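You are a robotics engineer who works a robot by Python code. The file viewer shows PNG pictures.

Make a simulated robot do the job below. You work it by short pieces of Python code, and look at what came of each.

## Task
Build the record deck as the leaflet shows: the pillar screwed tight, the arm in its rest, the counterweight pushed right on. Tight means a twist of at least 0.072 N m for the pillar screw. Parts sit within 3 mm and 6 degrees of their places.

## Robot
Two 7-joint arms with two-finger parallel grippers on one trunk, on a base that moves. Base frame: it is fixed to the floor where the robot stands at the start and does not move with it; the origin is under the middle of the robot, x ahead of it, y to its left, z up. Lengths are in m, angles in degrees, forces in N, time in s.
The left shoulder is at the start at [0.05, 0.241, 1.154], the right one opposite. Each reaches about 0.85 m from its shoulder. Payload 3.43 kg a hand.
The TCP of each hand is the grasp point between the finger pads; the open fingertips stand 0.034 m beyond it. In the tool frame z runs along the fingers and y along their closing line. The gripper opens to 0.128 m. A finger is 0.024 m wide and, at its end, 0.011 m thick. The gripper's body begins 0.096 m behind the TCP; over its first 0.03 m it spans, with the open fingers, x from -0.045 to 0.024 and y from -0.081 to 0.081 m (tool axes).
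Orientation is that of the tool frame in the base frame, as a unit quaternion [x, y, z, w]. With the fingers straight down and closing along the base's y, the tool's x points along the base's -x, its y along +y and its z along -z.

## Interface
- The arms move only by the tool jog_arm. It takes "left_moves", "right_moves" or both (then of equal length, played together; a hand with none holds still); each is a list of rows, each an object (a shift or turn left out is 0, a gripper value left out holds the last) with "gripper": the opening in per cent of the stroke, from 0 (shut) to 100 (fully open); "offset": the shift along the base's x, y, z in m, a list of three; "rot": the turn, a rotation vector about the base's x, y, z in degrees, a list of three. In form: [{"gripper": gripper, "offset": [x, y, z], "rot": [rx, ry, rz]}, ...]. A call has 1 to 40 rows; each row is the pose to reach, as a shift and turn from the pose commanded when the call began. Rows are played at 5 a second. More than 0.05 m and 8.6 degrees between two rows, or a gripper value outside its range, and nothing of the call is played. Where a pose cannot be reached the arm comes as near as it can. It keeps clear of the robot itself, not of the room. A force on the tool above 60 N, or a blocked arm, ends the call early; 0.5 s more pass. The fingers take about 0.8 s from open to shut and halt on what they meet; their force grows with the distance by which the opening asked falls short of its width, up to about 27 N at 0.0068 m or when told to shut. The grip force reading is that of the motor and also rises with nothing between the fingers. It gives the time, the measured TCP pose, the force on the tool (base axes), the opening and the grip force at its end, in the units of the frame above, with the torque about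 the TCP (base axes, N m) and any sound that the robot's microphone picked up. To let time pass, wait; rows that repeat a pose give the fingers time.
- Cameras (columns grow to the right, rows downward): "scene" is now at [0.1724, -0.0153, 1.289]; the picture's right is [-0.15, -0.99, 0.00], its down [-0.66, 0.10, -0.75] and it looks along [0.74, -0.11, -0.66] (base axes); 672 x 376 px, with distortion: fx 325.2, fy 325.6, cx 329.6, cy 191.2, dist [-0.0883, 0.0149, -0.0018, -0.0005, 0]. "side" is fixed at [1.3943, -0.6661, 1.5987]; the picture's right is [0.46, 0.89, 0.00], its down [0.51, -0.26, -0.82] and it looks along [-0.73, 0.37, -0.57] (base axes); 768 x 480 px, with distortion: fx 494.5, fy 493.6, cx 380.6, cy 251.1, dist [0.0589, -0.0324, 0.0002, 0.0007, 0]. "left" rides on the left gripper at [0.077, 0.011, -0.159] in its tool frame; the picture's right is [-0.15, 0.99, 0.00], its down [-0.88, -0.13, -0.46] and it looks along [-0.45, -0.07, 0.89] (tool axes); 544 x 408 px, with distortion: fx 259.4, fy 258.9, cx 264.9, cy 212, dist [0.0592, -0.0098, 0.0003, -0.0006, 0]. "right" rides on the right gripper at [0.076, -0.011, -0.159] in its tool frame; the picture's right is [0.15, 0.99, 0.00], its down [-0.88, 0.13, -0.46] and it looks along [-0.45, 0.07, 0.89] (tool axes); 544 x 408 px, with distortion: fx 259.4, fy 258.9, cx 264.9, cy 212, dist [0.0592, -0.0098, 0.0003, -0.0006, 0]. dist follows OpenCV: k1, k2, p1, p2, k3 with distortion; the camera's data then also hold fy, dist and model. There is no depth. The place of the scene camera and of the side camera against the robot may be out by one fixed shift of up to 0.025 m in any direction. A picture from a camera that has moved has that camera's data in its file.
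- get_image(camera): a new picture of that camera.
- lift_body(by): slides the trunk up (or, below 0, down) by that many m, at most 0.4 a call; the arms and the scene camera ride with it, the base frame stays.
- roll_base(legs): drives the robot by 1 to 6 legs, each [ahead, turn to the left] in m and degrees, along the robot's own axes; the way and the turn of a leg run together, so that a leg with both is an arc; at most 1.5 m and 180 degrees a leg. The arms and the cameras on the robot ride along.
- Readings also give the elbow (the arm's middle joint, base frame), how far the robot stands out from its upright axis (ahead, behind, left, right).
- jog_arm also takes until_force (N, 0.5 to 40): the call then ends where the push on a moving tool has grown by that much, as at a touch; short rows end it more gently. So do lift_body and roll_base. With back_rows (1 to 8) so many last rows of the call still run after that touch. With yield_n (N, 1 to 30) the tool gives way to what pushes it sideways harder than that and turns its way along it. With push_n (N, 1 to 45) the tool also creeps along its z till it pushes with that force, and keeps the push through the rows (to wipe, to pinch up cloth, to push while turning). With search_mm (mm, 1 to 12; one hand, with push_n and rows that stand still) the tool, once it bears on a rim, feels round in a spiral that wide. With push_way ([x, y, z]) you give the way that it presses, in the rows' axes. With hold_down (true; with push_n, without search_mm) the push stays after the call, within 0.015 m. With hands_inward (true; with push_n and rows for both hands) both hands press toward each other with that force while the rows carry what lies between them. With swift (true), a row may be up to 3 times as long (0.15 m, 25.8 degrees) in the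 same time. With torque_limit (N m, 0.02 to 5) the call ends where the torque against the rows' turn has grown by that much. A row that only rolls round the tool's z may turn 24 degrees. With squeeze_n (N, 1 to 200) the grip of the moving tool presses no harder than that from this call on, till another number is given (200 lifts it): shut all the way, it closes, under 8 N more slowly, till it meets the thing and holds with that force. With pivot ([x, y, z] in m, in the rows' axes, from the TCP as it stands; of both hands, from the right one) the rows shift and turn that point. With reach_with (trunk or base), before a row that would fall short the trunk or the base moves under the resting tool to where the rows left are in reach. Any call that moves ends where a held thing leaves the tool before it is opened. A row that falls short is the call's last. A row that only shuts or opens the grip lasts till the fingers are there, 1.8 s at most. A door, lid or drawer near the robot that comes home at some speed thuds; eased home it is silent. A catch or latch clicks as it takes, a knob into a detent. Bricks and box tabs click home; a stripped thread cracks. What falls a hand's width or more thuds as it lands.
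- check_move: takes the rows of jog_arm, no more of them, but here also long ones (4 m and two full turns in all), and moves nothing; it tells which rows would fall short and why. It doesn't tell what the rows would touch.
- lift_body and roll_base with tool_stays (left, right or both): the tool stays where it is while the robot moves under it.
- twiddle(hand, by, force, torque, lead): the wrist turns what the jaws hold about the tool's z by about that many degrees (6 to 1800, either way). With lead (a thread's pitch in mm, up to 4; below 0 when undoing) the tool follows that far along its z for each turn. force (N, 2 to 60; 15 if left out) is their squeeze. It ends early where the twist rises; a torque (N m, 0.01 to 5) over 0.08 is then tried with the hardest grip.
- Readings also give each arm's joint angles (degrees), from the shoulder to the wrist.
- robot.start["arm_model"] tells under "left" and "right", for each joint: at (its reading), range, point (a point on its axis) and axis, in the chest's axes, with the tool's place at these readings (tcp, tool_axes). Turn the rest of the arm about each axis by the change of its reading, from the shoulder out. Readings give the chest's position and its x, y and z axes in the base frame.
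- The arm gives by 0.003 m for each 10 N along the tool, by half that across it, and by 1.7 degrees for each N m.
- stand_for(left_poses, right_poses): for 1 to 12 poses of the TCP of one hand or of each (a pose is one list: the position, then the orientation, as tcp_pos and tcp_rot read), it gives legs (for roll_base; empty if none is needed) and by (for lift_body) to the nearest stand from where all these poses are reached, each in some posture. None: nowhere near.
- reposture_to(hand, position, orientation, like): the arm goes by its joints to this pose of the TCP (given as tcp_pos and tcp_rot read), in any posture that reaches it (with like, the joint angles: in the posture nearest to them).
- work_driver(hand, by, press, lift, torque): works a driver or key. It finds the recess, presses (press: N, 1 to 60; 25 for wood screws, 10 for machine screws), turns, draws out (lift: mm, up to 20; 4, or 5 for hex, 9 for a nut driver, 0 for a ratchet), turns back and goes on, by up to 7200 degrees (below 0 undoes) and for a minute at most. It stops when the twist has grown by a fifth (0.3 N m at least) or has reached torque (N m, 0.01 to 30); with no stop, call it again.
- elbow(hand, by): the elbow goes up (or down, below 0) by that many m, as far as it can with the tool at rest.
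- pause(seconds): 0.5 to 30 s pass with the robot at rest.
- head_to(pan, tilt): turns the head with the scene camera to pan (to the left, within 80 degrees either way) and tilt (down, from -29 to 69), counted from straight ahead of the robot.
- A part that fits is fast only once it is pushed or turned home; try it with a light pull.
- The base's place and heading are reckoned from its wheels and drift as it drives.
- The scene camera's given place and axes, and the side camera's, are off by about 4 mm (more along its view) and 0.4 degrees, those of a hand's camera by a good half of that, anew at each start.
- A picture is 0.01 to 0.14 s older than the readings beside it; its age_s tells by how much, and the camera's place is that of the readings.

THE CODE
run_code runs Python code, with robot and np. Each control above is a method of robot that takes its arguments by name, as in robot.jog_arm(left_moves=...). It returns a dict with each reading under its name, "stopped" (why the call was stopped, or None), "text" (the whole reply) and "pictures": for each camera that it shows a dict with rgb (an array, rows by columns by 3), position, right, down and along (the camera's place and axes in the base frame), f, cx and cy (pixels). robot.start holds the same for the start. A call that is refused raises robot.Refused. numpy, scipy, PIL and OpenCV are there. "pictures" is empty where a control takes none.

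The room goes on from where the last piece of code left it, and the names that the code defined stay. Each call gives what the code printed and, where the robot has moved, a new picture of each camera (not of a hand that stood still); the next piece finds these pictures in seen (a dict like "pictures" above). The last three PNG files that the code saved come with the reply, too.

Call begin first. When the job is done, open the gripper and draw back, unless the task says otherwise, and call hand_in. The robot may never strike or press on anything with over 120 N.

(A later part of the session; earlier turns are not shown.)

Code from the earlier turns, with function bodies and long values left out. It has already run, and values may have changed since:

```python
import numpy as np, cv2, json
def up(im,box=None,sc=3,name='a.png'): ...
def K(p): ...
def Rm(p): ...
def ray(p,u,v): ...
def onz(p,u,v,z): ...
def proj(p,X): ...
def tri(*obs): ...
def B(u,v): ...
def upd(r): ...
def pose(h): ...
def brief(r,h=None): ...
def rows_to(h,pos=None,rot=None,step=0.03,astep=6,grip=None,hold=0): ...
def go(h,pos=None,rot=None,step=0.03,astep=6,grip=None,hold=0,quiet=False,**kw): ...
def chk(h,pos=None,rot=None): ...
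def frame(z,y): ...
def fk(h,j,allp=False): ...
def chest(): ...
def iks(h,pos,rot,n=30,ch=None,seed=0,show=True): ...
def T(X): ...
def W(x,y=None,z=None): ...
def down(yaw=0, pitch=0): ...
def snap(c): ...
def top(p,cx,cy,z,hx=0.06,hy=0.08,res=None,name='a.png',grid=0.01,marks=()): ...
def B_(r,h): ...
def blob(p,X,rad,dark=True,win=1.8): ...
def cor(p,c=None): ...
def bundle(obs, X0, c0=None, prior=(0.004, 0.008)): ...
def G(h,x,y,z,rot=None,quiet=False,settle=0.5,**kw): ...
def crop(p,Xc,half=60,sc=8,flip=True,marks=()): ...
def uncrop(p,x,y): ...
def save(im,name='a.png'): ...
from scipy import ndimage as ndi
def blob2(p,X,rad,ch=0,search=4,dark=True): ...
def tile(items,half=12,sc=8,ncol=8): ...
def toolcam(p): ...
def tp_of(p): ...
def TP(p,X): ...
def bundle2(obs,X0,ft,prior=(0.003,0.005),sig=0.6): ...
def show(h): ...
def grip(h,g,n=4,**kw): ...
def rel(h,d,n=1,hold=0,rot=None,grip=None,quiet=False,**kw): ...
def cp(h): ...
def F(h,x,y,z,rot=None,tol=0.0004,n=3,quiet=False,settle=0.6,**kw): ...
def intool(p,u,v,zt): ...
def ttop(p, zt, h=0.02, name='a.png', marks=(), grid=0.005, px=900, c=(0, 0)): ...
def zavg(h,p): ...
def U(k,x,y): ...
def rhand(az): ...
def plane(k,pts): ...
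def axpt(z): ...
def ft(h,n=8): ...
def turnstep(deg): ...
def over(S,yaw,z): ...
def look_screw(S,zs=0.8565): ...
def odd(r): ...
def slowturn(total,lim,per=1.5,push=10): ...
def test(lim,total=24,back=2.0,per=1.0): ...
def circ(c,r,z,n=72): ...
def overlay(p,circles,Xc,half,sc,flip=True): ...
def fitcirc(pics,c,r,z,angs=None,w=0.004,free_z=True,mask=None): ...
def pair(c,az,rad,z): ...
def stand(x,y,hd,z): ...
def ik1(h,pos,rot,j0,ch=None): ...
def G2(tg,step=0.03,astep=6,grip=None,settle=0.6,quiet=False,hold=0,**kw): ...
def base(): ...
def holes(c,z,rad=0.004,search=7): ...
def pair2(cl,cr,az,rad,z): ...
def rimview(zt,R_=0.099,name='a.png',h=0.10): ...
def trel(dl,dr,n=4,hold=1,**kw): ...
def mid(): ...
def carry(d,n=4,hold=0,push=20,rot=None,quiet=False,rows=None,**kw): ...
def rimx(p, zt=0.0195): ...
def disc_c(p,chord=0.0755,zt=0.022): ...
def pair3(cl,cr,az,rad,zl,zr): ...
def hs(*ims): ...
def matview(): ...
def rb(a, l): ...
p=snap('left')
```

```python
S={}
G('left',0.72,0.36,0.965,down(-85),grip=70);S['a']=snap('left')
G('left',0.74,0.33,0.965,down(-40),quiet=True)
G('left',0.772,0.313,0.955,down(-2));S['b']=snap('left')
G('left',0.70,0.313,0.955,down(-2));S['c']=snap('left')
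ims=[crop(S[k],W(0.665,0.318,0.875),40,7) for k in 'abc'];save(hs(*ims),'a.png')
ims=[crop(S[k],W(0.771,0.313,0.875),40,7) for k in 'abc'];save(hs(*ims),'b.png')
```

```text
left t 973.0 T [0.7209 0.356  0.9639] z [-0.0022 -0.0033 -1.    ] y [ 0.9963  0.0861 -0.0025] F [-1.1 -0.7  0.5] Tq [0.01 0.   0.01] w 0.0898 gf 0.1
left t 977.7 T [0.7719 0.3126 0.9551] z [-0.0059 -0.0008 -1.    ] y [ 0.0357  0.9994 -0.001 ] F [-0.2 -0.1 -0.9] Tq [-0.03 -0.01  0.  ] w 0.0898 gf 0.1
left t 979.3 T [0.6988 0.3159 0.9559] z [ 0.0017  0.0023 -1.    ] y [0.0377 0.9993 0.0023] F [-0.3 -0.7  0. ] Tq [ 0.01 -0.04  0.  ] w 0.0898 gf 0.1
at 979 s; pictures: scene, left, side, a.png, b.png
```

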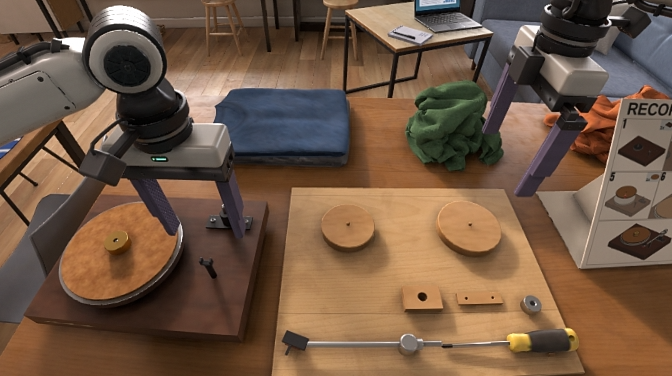

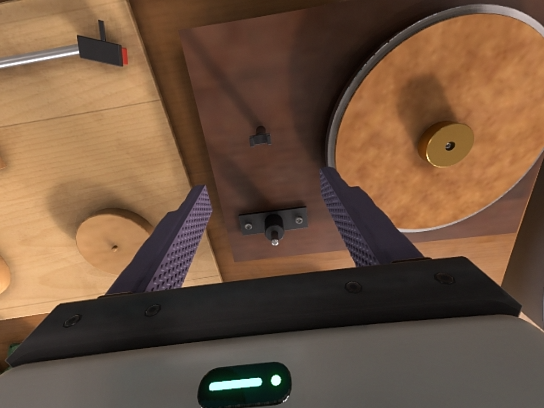

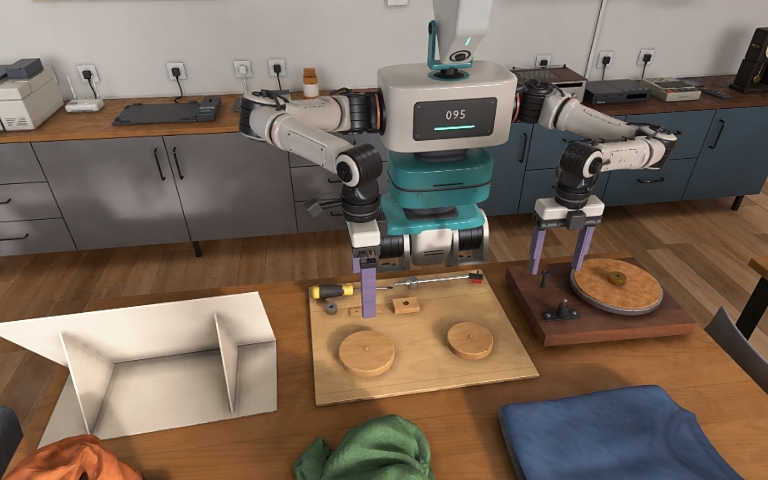

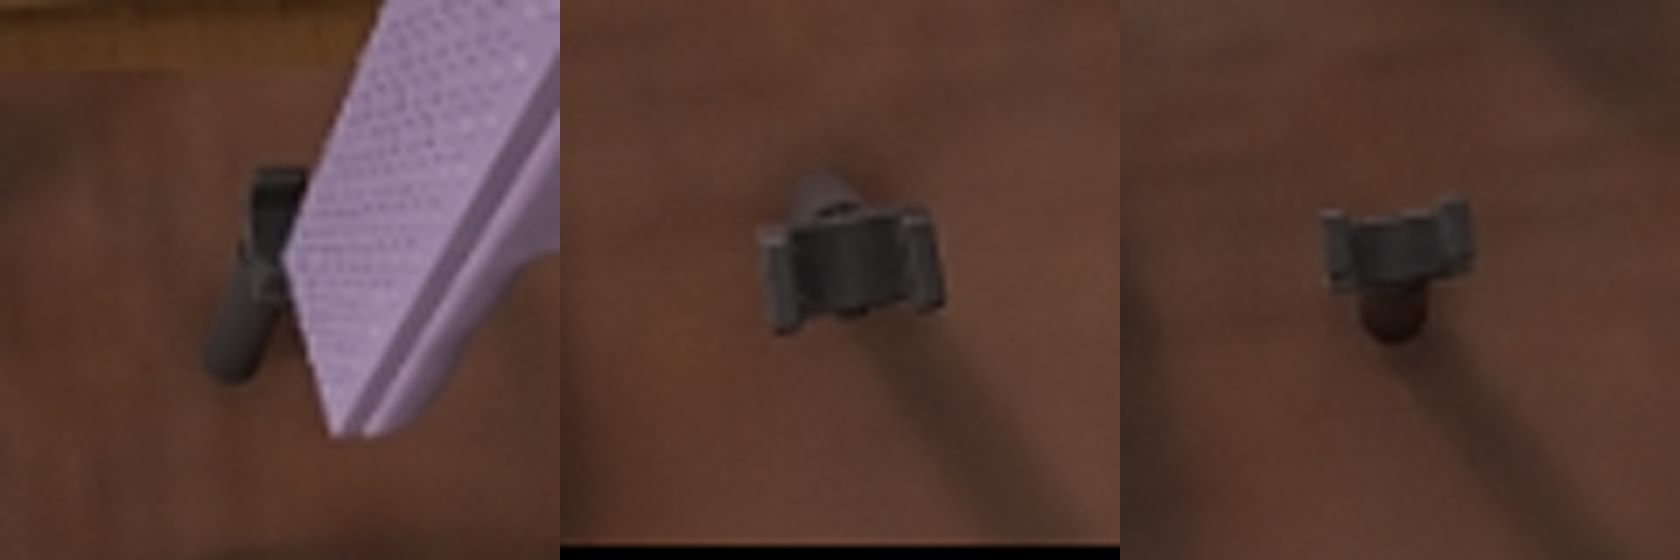

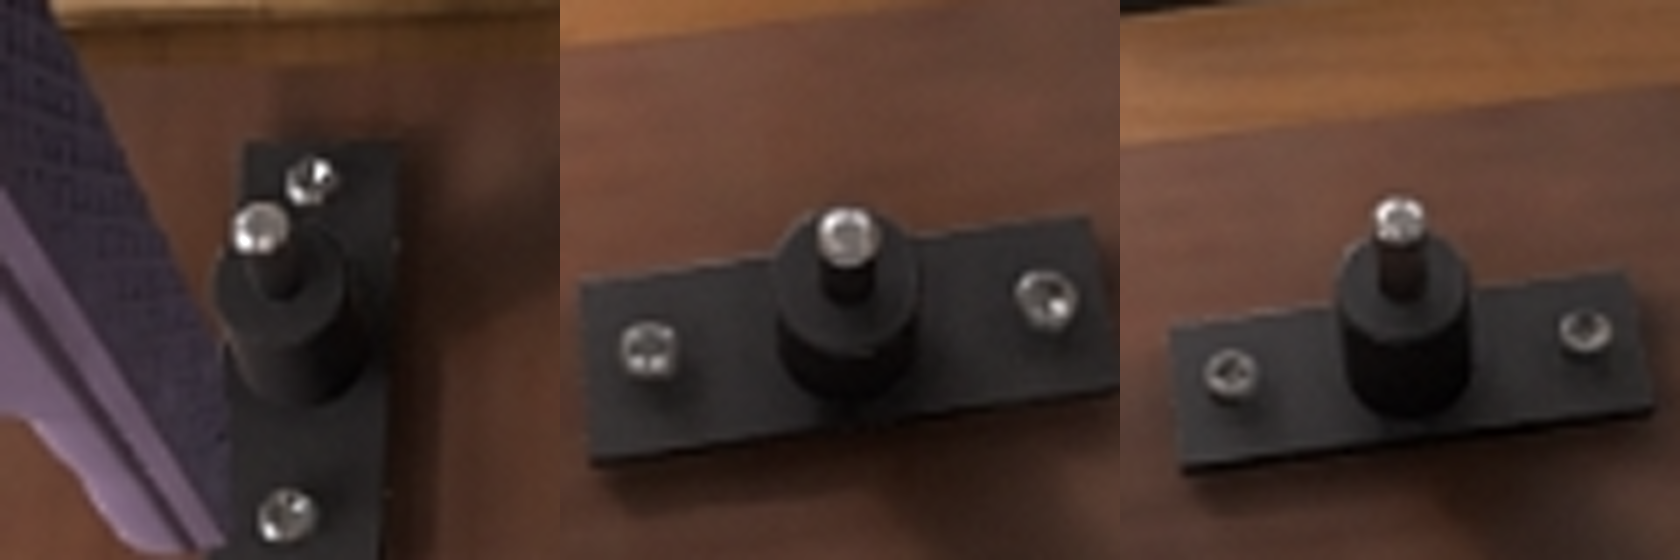

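```python
def uvc(p,Xc,half,sc,x,y):
    crop(p,Xc,half,sc);u0,v0,sc,flip,w,h=p['lastcrop']
    if flip: x=w-1-x;y=h-1-y
    return (cor(p),u0+(x+0.5)/sc-0.5,v0+(y+0.5)/sc-0.5)
Xp=W(0.771,0.313,0.875);Xr=W(0.665,0.318,0.875)
X,e=tri(uvc(S['a'],Xp,40,7,262,228),uvc(S['b'],Xp,40,7,849-560,236),uvc(S['c'],Xp,40,7,1400-1120,220));print('pin',T(X),e)
X,e=tri(uvc(S['a'],Xp,40,7,281,287),uvc(S['b'],Xp,40,7,847-560,276),uvc(S['c'],Xp,40,7,1403-1120,283));print('col top',T(X),e)
X,e=tri(uvc(S['b'],Xr,40,7,778-560,284),uvc(S['c'],Xr,40,7,1335-1120,250));print('lip L',T(X),e)
X,e=tri(uvc(S['b'],Xr,40,7,925-560,260),uvc(S['c'],Xr,40,7,1460-1120,233));print('lip R',T(X),e)
save(hs(top(cor(S['b']),0.665,0.318,0.893,0.02,0.02,res=0.04/800,name=None,grid=0.005),top(cor(S['c']),0.665,0.318,0.893,0.02,0.02,res=0.04/800,name=None,grid=0.005)))
G('left',0.62,0.14,0.95,down(-60),quiet=True)
chk('left',W(0.57,0.022,0.93),down(-90))
```

```text
pin [0.7711 0.312  0.8903] [0.0008, 0.0007, 0.0003]
col top [0.7716 0.3122 0.8715] [0.0011, 0.0009, 0.0003]
lip L [0.6673 0.3247 0.888 ] [0.0003, 0.0003]
lip R [0.6665 0.3094 0.8879] [0.0002, 0.0002]
every row is in reach
at 982 s; pictures: scene, left, side, a.png
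```

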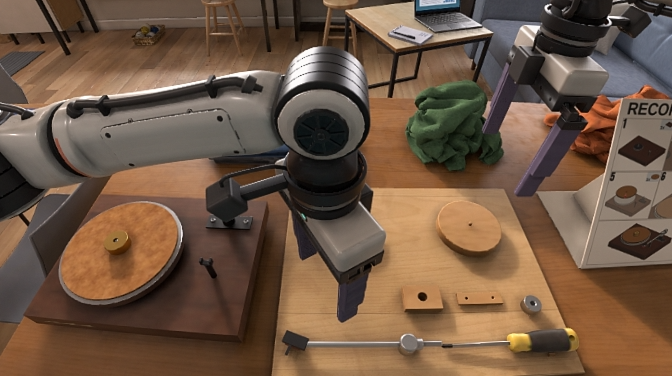

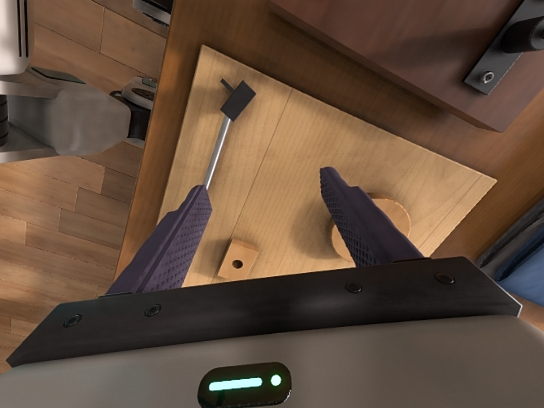

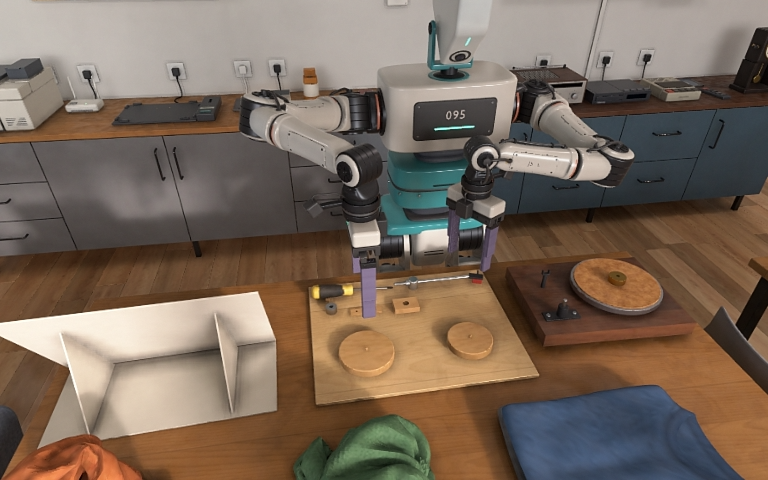

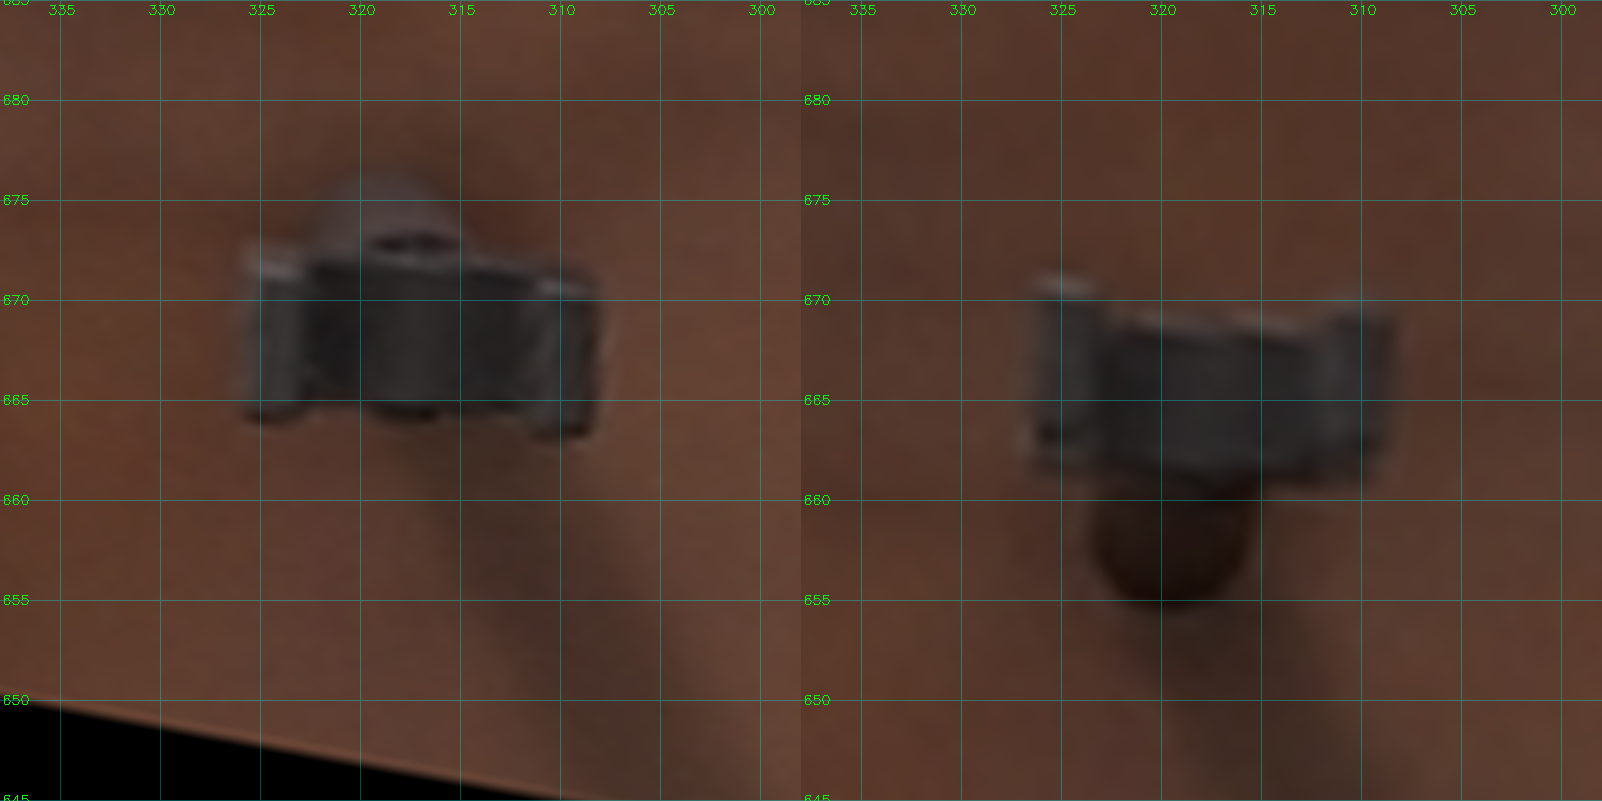

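```python
TA={}
G('left',0.60,0.10,0.90,down(-90));TA['a']=snap('left')
G('left',0.57,0.022,0.92,down(-90));TA['b']=snap('left')
G('left',0.57,0.022,0.885,down(-90),grip=40);TA['c']=snap('left')
save(np.vstack([top(cor(TA[k]),0.57,0.09,0.83,0.035,0.13,res=0.26/1500,name=None,grid=0.01) for k in 'abc']))
save(hs(*[crop(TA[k],W(0.57,0.012,0.828),45,6) for k in 'abc']),'b.png')
```

```text
left t 984.4 T [0.5996 0.0983 0.8992] z [ 0.0019  0.006  -1.    ] y [ 1.     -0.0038  0.0019] F [-0.7 -0.5  0.3] Tq [ 0.04  0.02 -0.02] w 0.0898 gf 0.1
left t 985.9 T [0.5706 0.0237 0.9208] z [ 0.0004 -0.0028 -1.    ] y [1.     0.0063 0.0004] F [-0.1  0.4 -0.2] Tq [0.   0.03 0.01] w 0.0898 gf 0.0
left t 987.8 T [0.5688 0.022  0.8839] z [-0.0032  0.0024 -1.    ] y [ 1.     -0.0054 -0.0032] F [-0.2  1.  -0.2] Tq [-0.    0.01  0.01] w 0.0516 gf 0.0
at 988 s; pictures: scene, left, side, a.png, b.png
```

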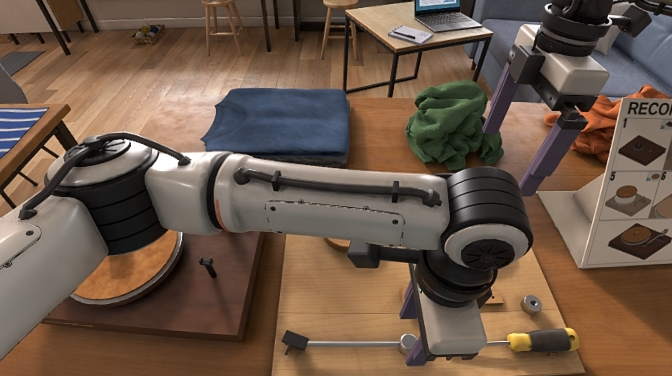

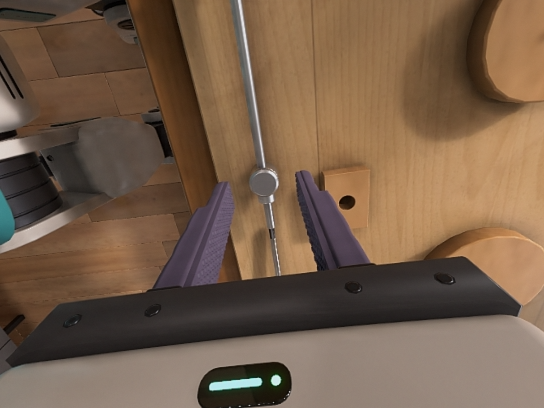

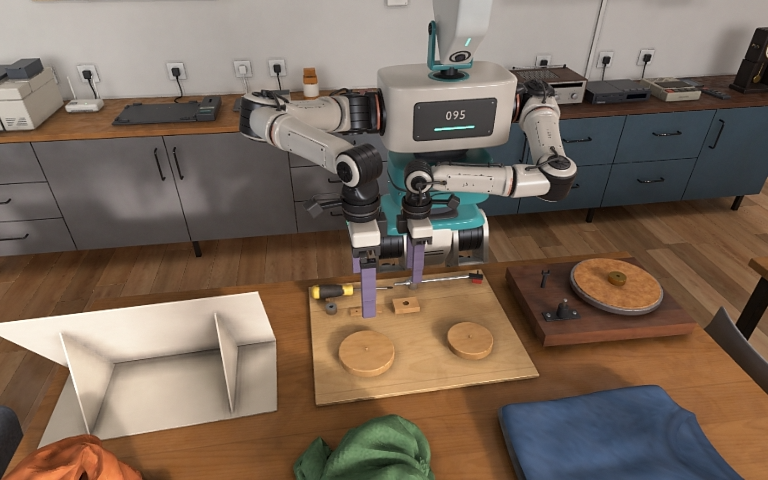

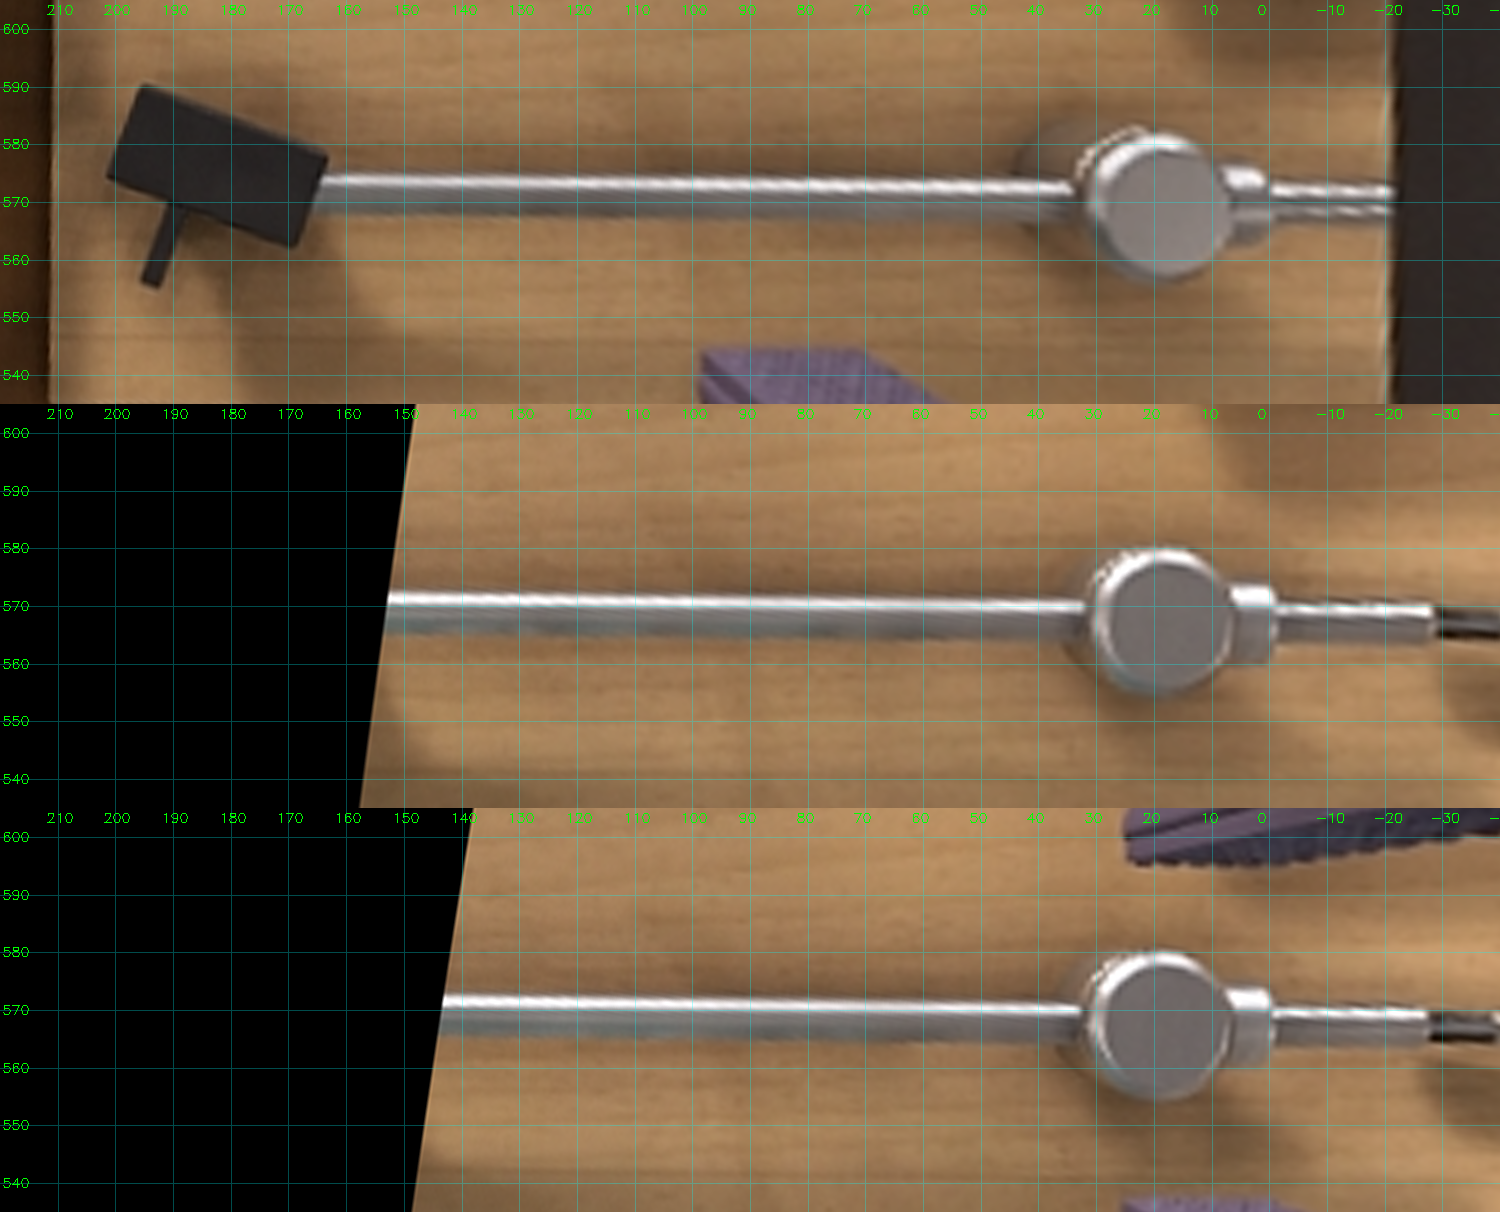

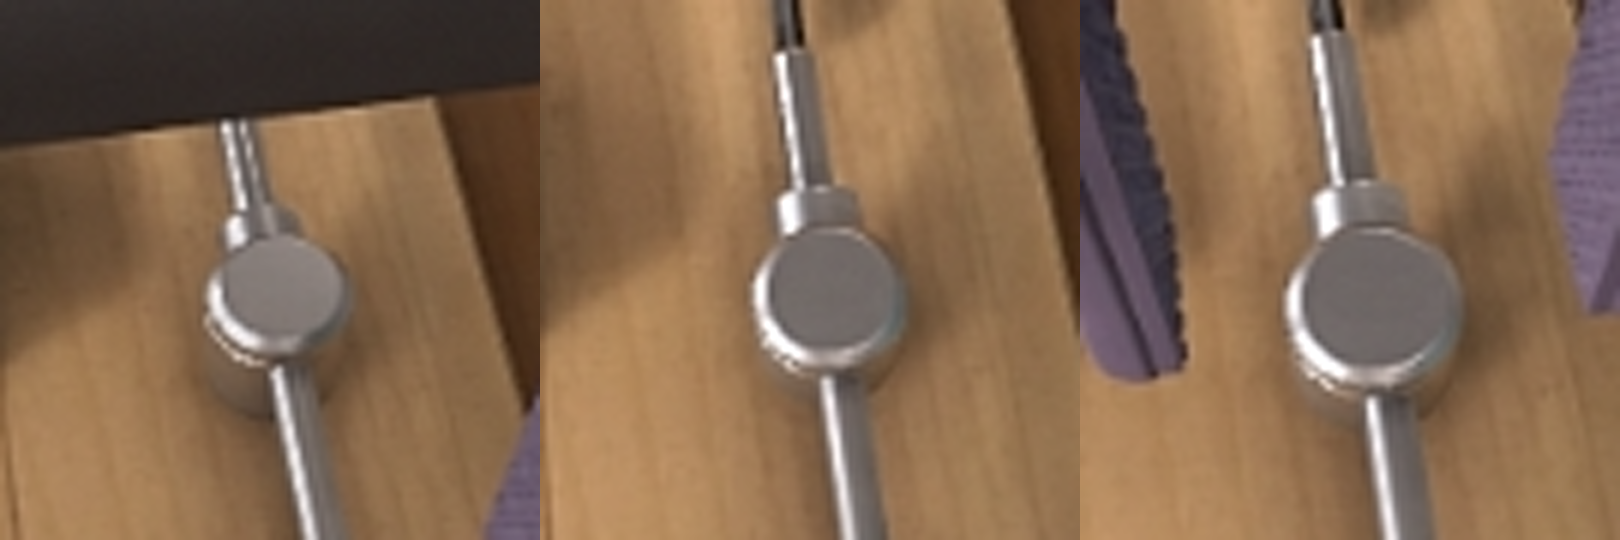

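```python
G('left',0.5672,0.0183,0.86,down(-91),step=0.008,grip=33)
G('left',0.5672,0.0183,0.8465,down(-91),step=0.004,until_force=3)
p=snap('left');A=ttop(p,0.0155,h=0.03,name=None);Bm=ttop(p,0.025,h=0.08,c=(0.03,0),name=None,grid=0.01);save(hs(A,Bm))
```

```text
left t 989.5 T [0.5674 0.0169 0.8605] z [-0.0032  0.0024 -1.    ] y [ 0.9999 -0.0154 -0.0033] F [-0.5 -0.1  0.1] Tq [-0.01  0.04 -0.02] w 0.0426 gf 0.1
left t 991.3 T [0.5687 0.0164 0.8453] z [ 0.0036 -0.0052 -1.    ] y [ 0.9999 -0.0137  0.0037] F [-0.2  0.3 -0.5] Tq [0.   0.   0.01] w 0.0426 gf 0.3
at 991 s; pictures: scene, left, side, a.png
```

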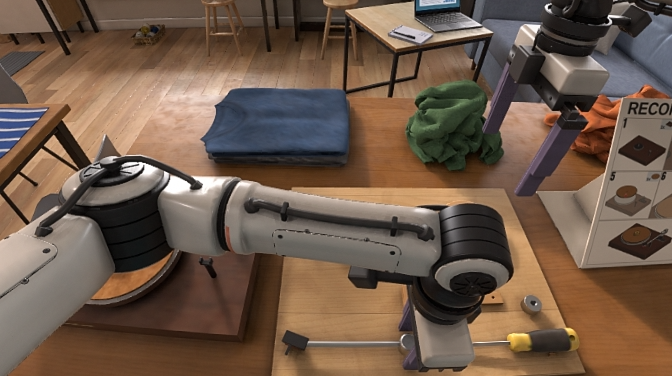

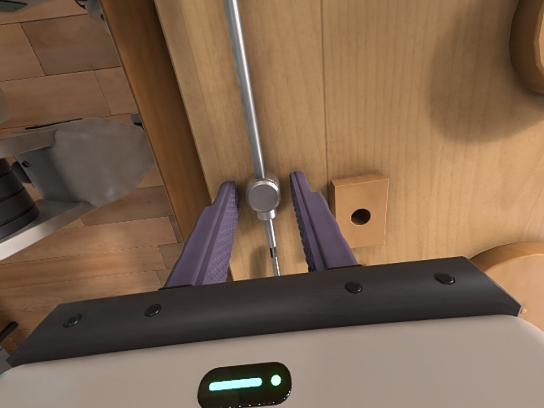

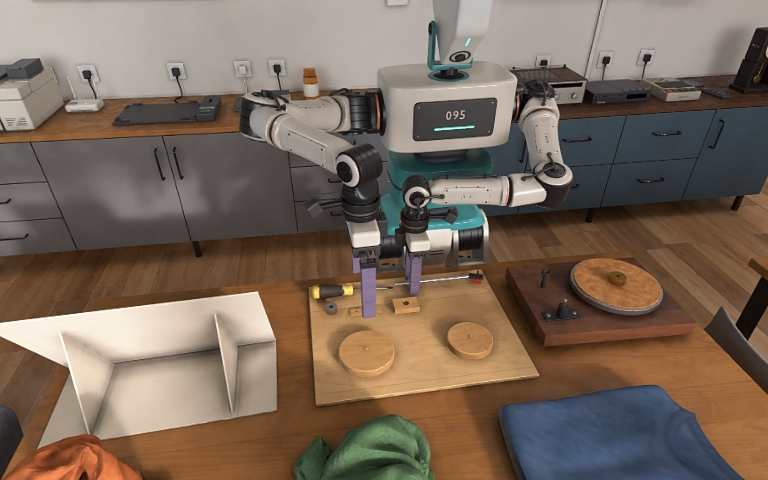

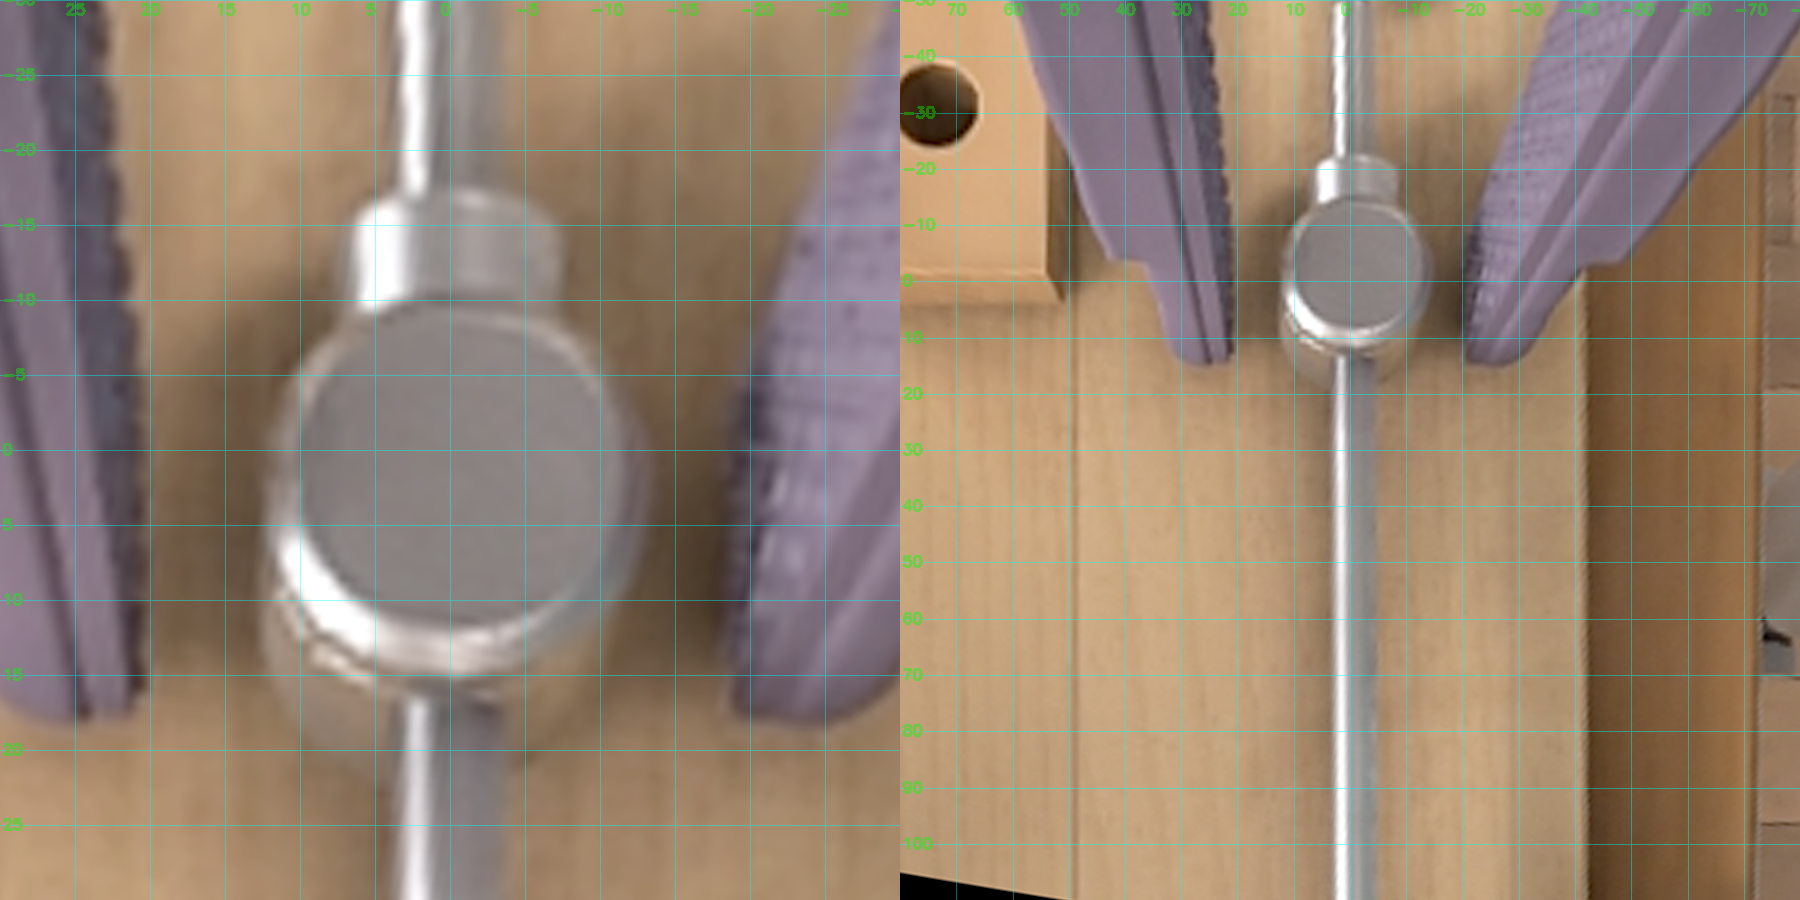

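```python
grip('left',0,n=5,squeeze_n=10)
grip('left',0,n=4,squeeze_n=200)
p0=snap('left')
rel('left',(0,0,0.012),n=4,hold=1,quiet=True)
rel('left',(0,0,0.06),n=6,hold=2)
p=snap('left');A=ttop(p0,0.025,h=0.08,c=(0.03,0),name=None,grid=0.01);Bm=ttop(p,0.025,h=0.08,c=(0.03,0),name=None,grid=0.01);save(hs(A,Bm))
```

```text
left t 994.6 T [0.5687 0.0164 0.8453] z [ 0.0068 -0.0076 -0.9999] y [ 0.9998 -0.0165  0.007 ] F [1.2 0.3 0.3] Tq [-0.01  0.02 -0.01] w 0.0257 gf 7.8
  > left joints allow a turn about the tool's z of: [180.0, -170.0]
left t 995.5 T [0.5687 0.0164 0.8453] z [ 0.0068 -0.0076 -0.9999] y [ 0.9998 -0.0165  0.007 ] F [0.  0.2 0.2] Tq [-0.02  0.02  0.  ] w 0.0252 gf 26.6
  > left joints allow a turn about the tool's z of: [180.0, -170.0]
left t 998.5 T [0.5668 0.0169 0.9174] z [ 0.0044 -0.0008 -1.    ] y [ 0.9998 -0.0182  0.0044] F [ 0.7  0.7 -1.1] Tq [-0.07 -0.    0.01] w 0.0252 gf 26.2
  > left joints allow a turn about the tool's z of: [180.0, -170.0]
at 999 s; pictures: scene, left, side, a.png
```

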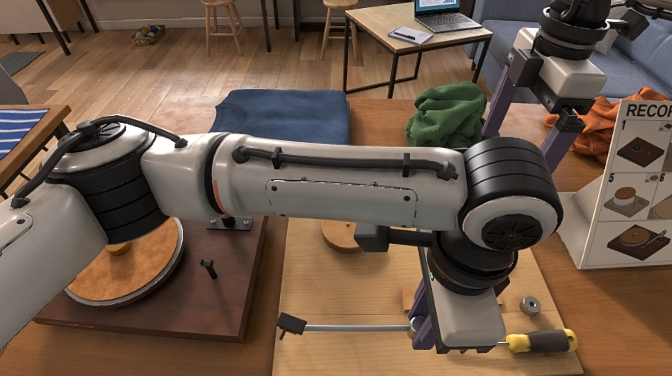

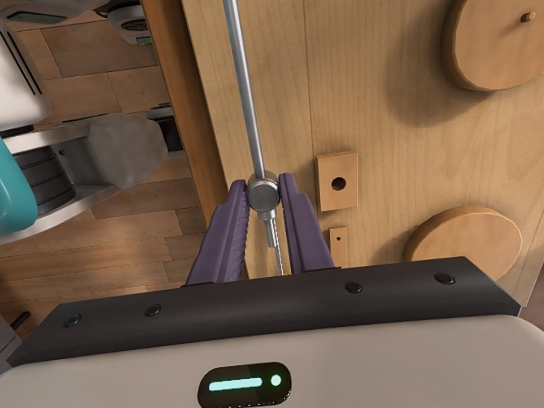

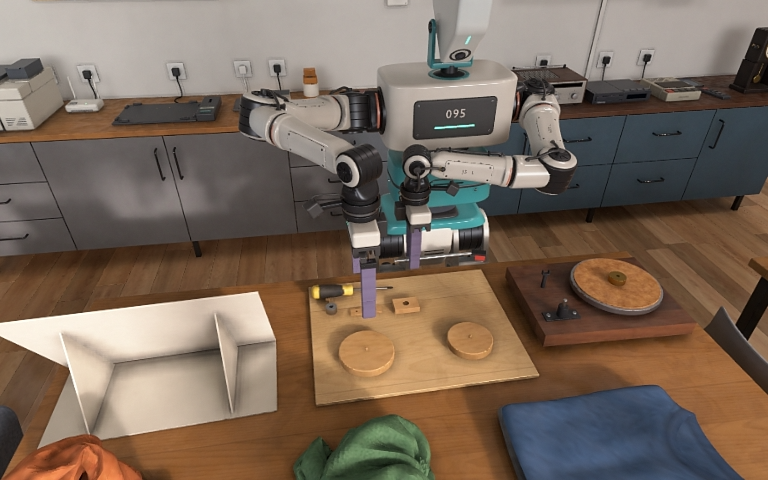

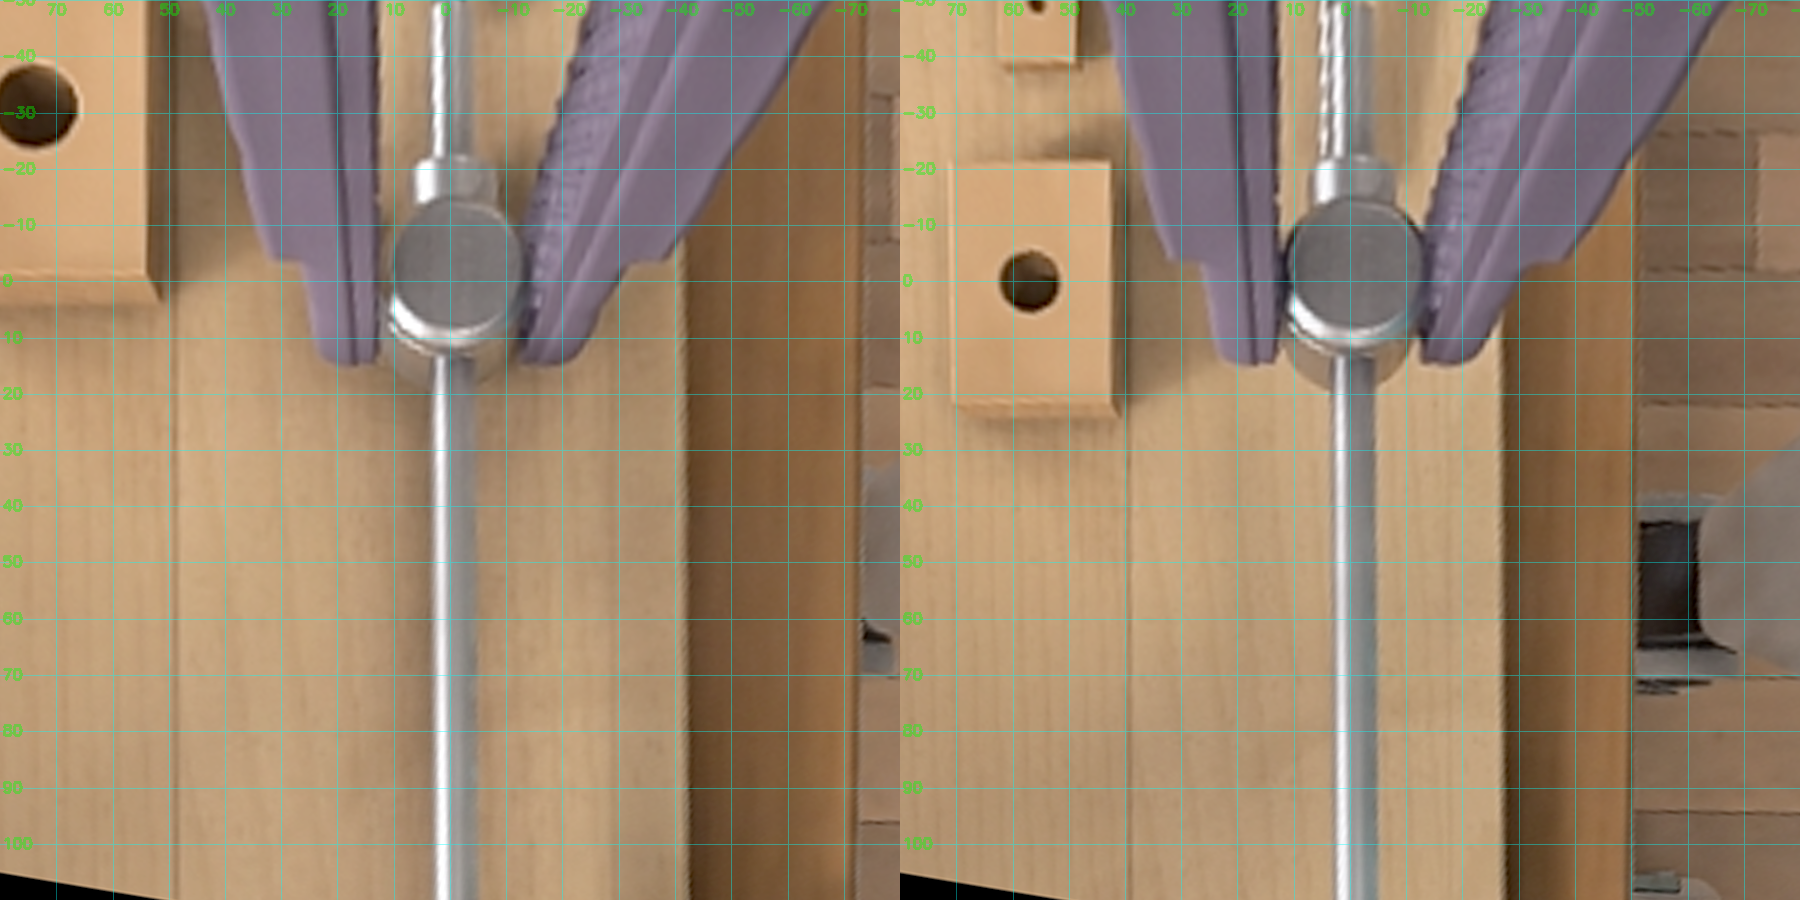

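```python
G('left',0.62,0.08,0.975,down(-85),quiet=True,step=0.02)
G('left',0.74,0.24,0.975,down(-40),quiet=True,step=0.02,astep=4)
G('left',0.795,0.311,0.975,down(-2.8),quiet=True,step=0.02,astep=4)
G('left',0.795,0.311,0.945,down(-2.8),step=0.01)
p=snap('left');PA=p
A=ttop(p,0.025,h=0.08,c=(0.06,0),name=None,grid=0.01);Bm=top(cor(p),0.73,0.315,0.89,0.08,0.04,res=0.16/900,name=None,grid=0.01);save(hs(A,Bm))
```

```text
left t 1009.0 T [0.7944 0.3115 0.9442] z [ 0.0022 -0.0017 -1.    ] y [ 0.0518  0.9987 -0.0016] F [-0.3  0.3 -0.8] Tq [ 0.01 -0.05 -0.01] w 0.0252 gf 26.1
at 1009 s; pictures: scene, left, side, a.png
```

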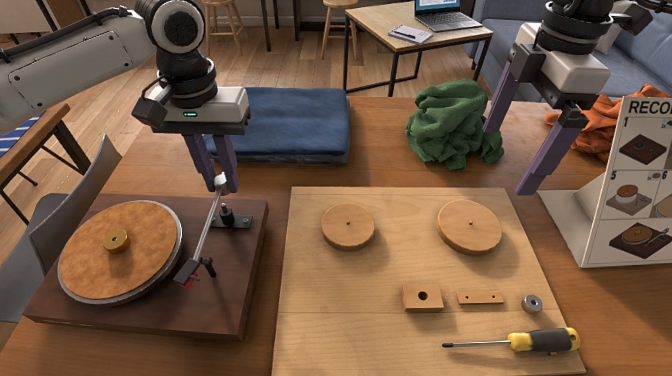

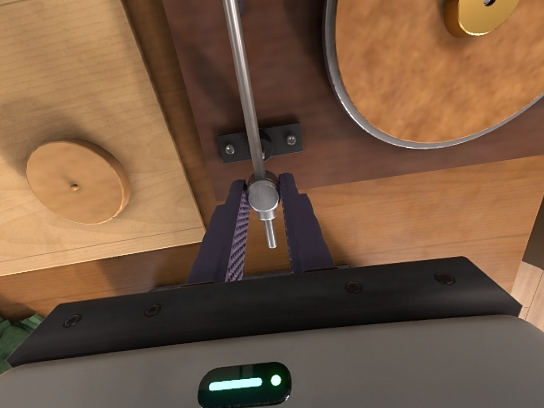

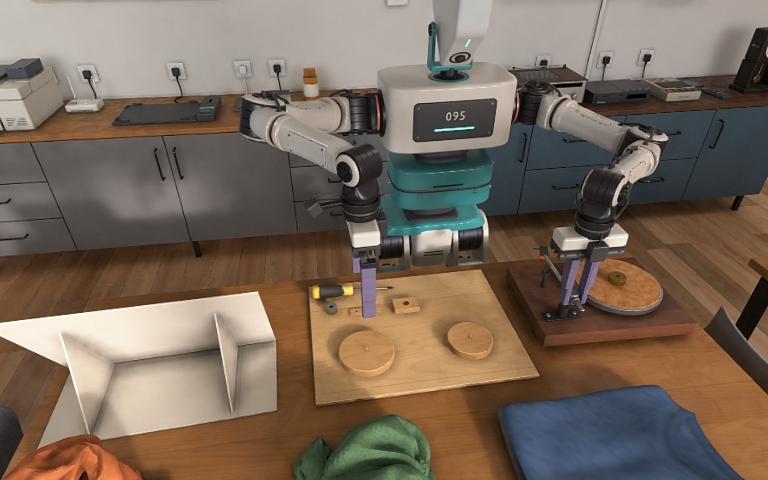

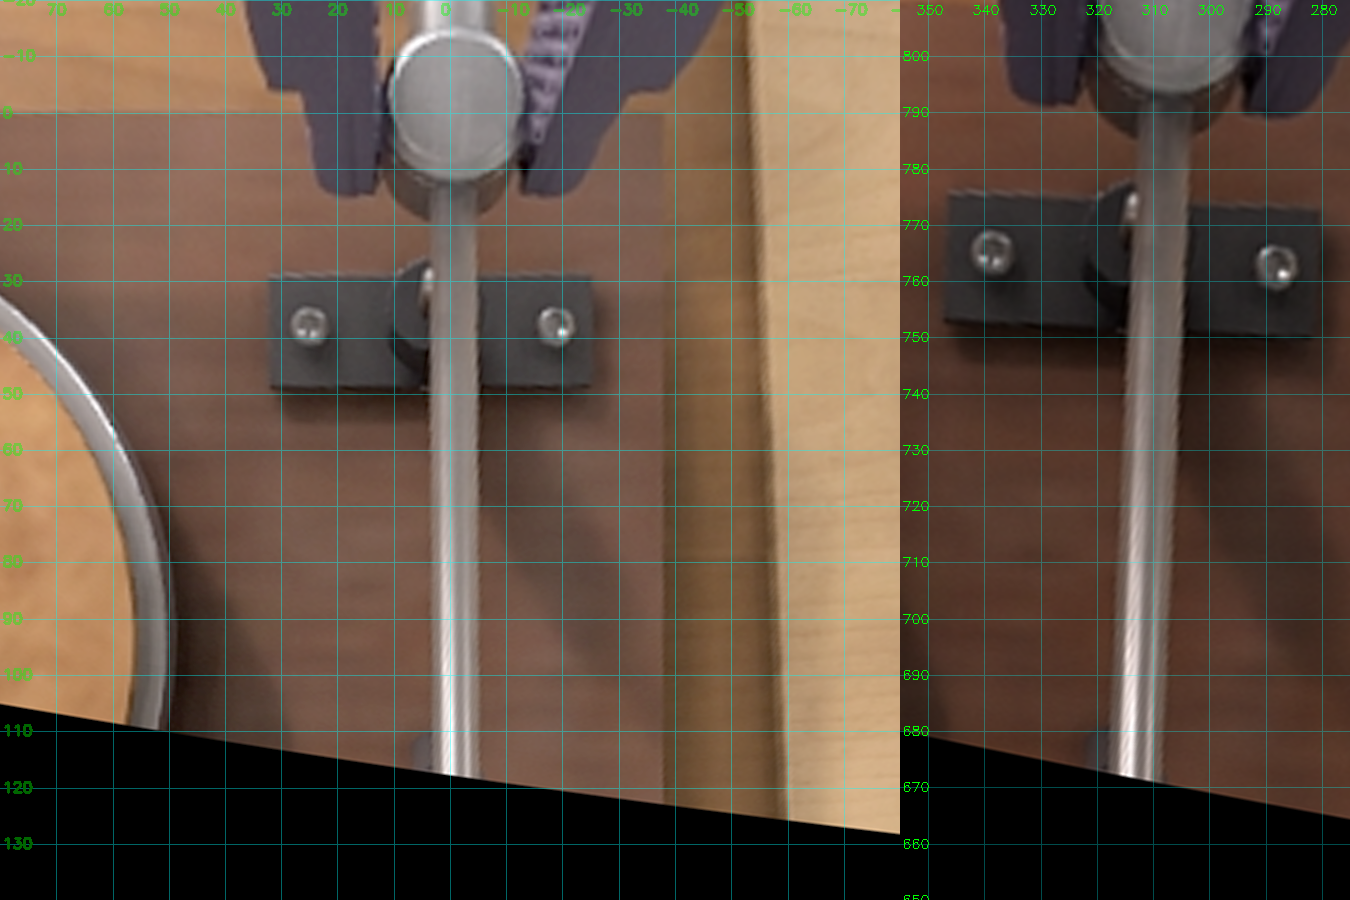

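```python
def screws(p,z=0.8505):
    q=cor(p);out=[]
    for c in [(0.7728,0.342),(0.770,0.2825)]:
        im=top(q,c[0],c[1],z,0.008,0.008,res=0.0001,name=None,grid=0).astype(float).mean(2)
        m=ndi.binary_fill_holes(ndi.binary_closing(im>np.median(im)+22,iterations=12,border_value=0))
        lab,n=ndi.label(m);m=lab==(np.bincount(lab.ravel())[1:].argmax()+1)
        i,j=np.nonzero(m);out.append((c[0]+0.008-(i.min()+i.max())/2*1e-4,c[1]+0.008-(j.min()+j.max())/2*1e-4,(i.max()-i.min())*0.1,(j.max()-j.min())*0.1))
    return np.array(out)
for k in 'bc': s=screws(S[k]);print(k,s,s[:,:2].mean(0))
s=screws(PA);print(s,s[:,:2].mean(0))
a_,b_=tp_of(PA);HB=[0.0018,-0.0003,0.0373];print(T(a_+b_.apply(HB)))
```

```text
b [[0.7737 0.3414 8.     8.1   ]
 [0.7701 0.2815 9.     8.9   ]] [0.7719 0.3115]
c [[0.7735 0.3421 8.3    8.2   ]
 [0.7699 0.2821 7.4    8.5   ]] [0.7717 0.3121]
[[0.7744 0.3411 8.5    8.2   ]
 [0.771  0.281  9.2    8.5   ]] [0.7727 0.3111]
[0.7937 0.3099 0.9059]
at 1009 s; pictures: none, as the robot has not moved
```

```python
rel('left',(-0.0213,0.0014,-0.008),n=6,hold=3)
p=snap('left');s=screws(p);print(s,s[:,:2].mean(0));a_,b_=tp_of(p);print(T(a_+b_.apply(HB)))
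A=ttop(p,0.025,h=0.07,c=(0.05,0),name=None,grid=0.01);Bm=ttop(p,0.046,h=0.02,c=(0.105,0),name=None,grid=0.005);save(hs(A,Bm))
```

```text
left t 1010.8 T [0.7726 0.3136 0.937 ] z [-0.0037 -0.0025 -1.    ] y [ 0.0518  0.9987 -0.0027] F [ 0.8  0.7 -0.8] Tq [-0.02 -0.08 -0.02] w 0.0252 gf 26.1
  > left joints allow a turn about the tool's z of: [220.0, -120.0]
[[0.7736 0.3427 8.2    7.7   ]
 [0.7704 0.2824 8.8    8.3   ]] [0.772  0.3125]
[0.7703 0.3128 0.9008]
at 1011 s; pictures: scene, left, side, a.png
```

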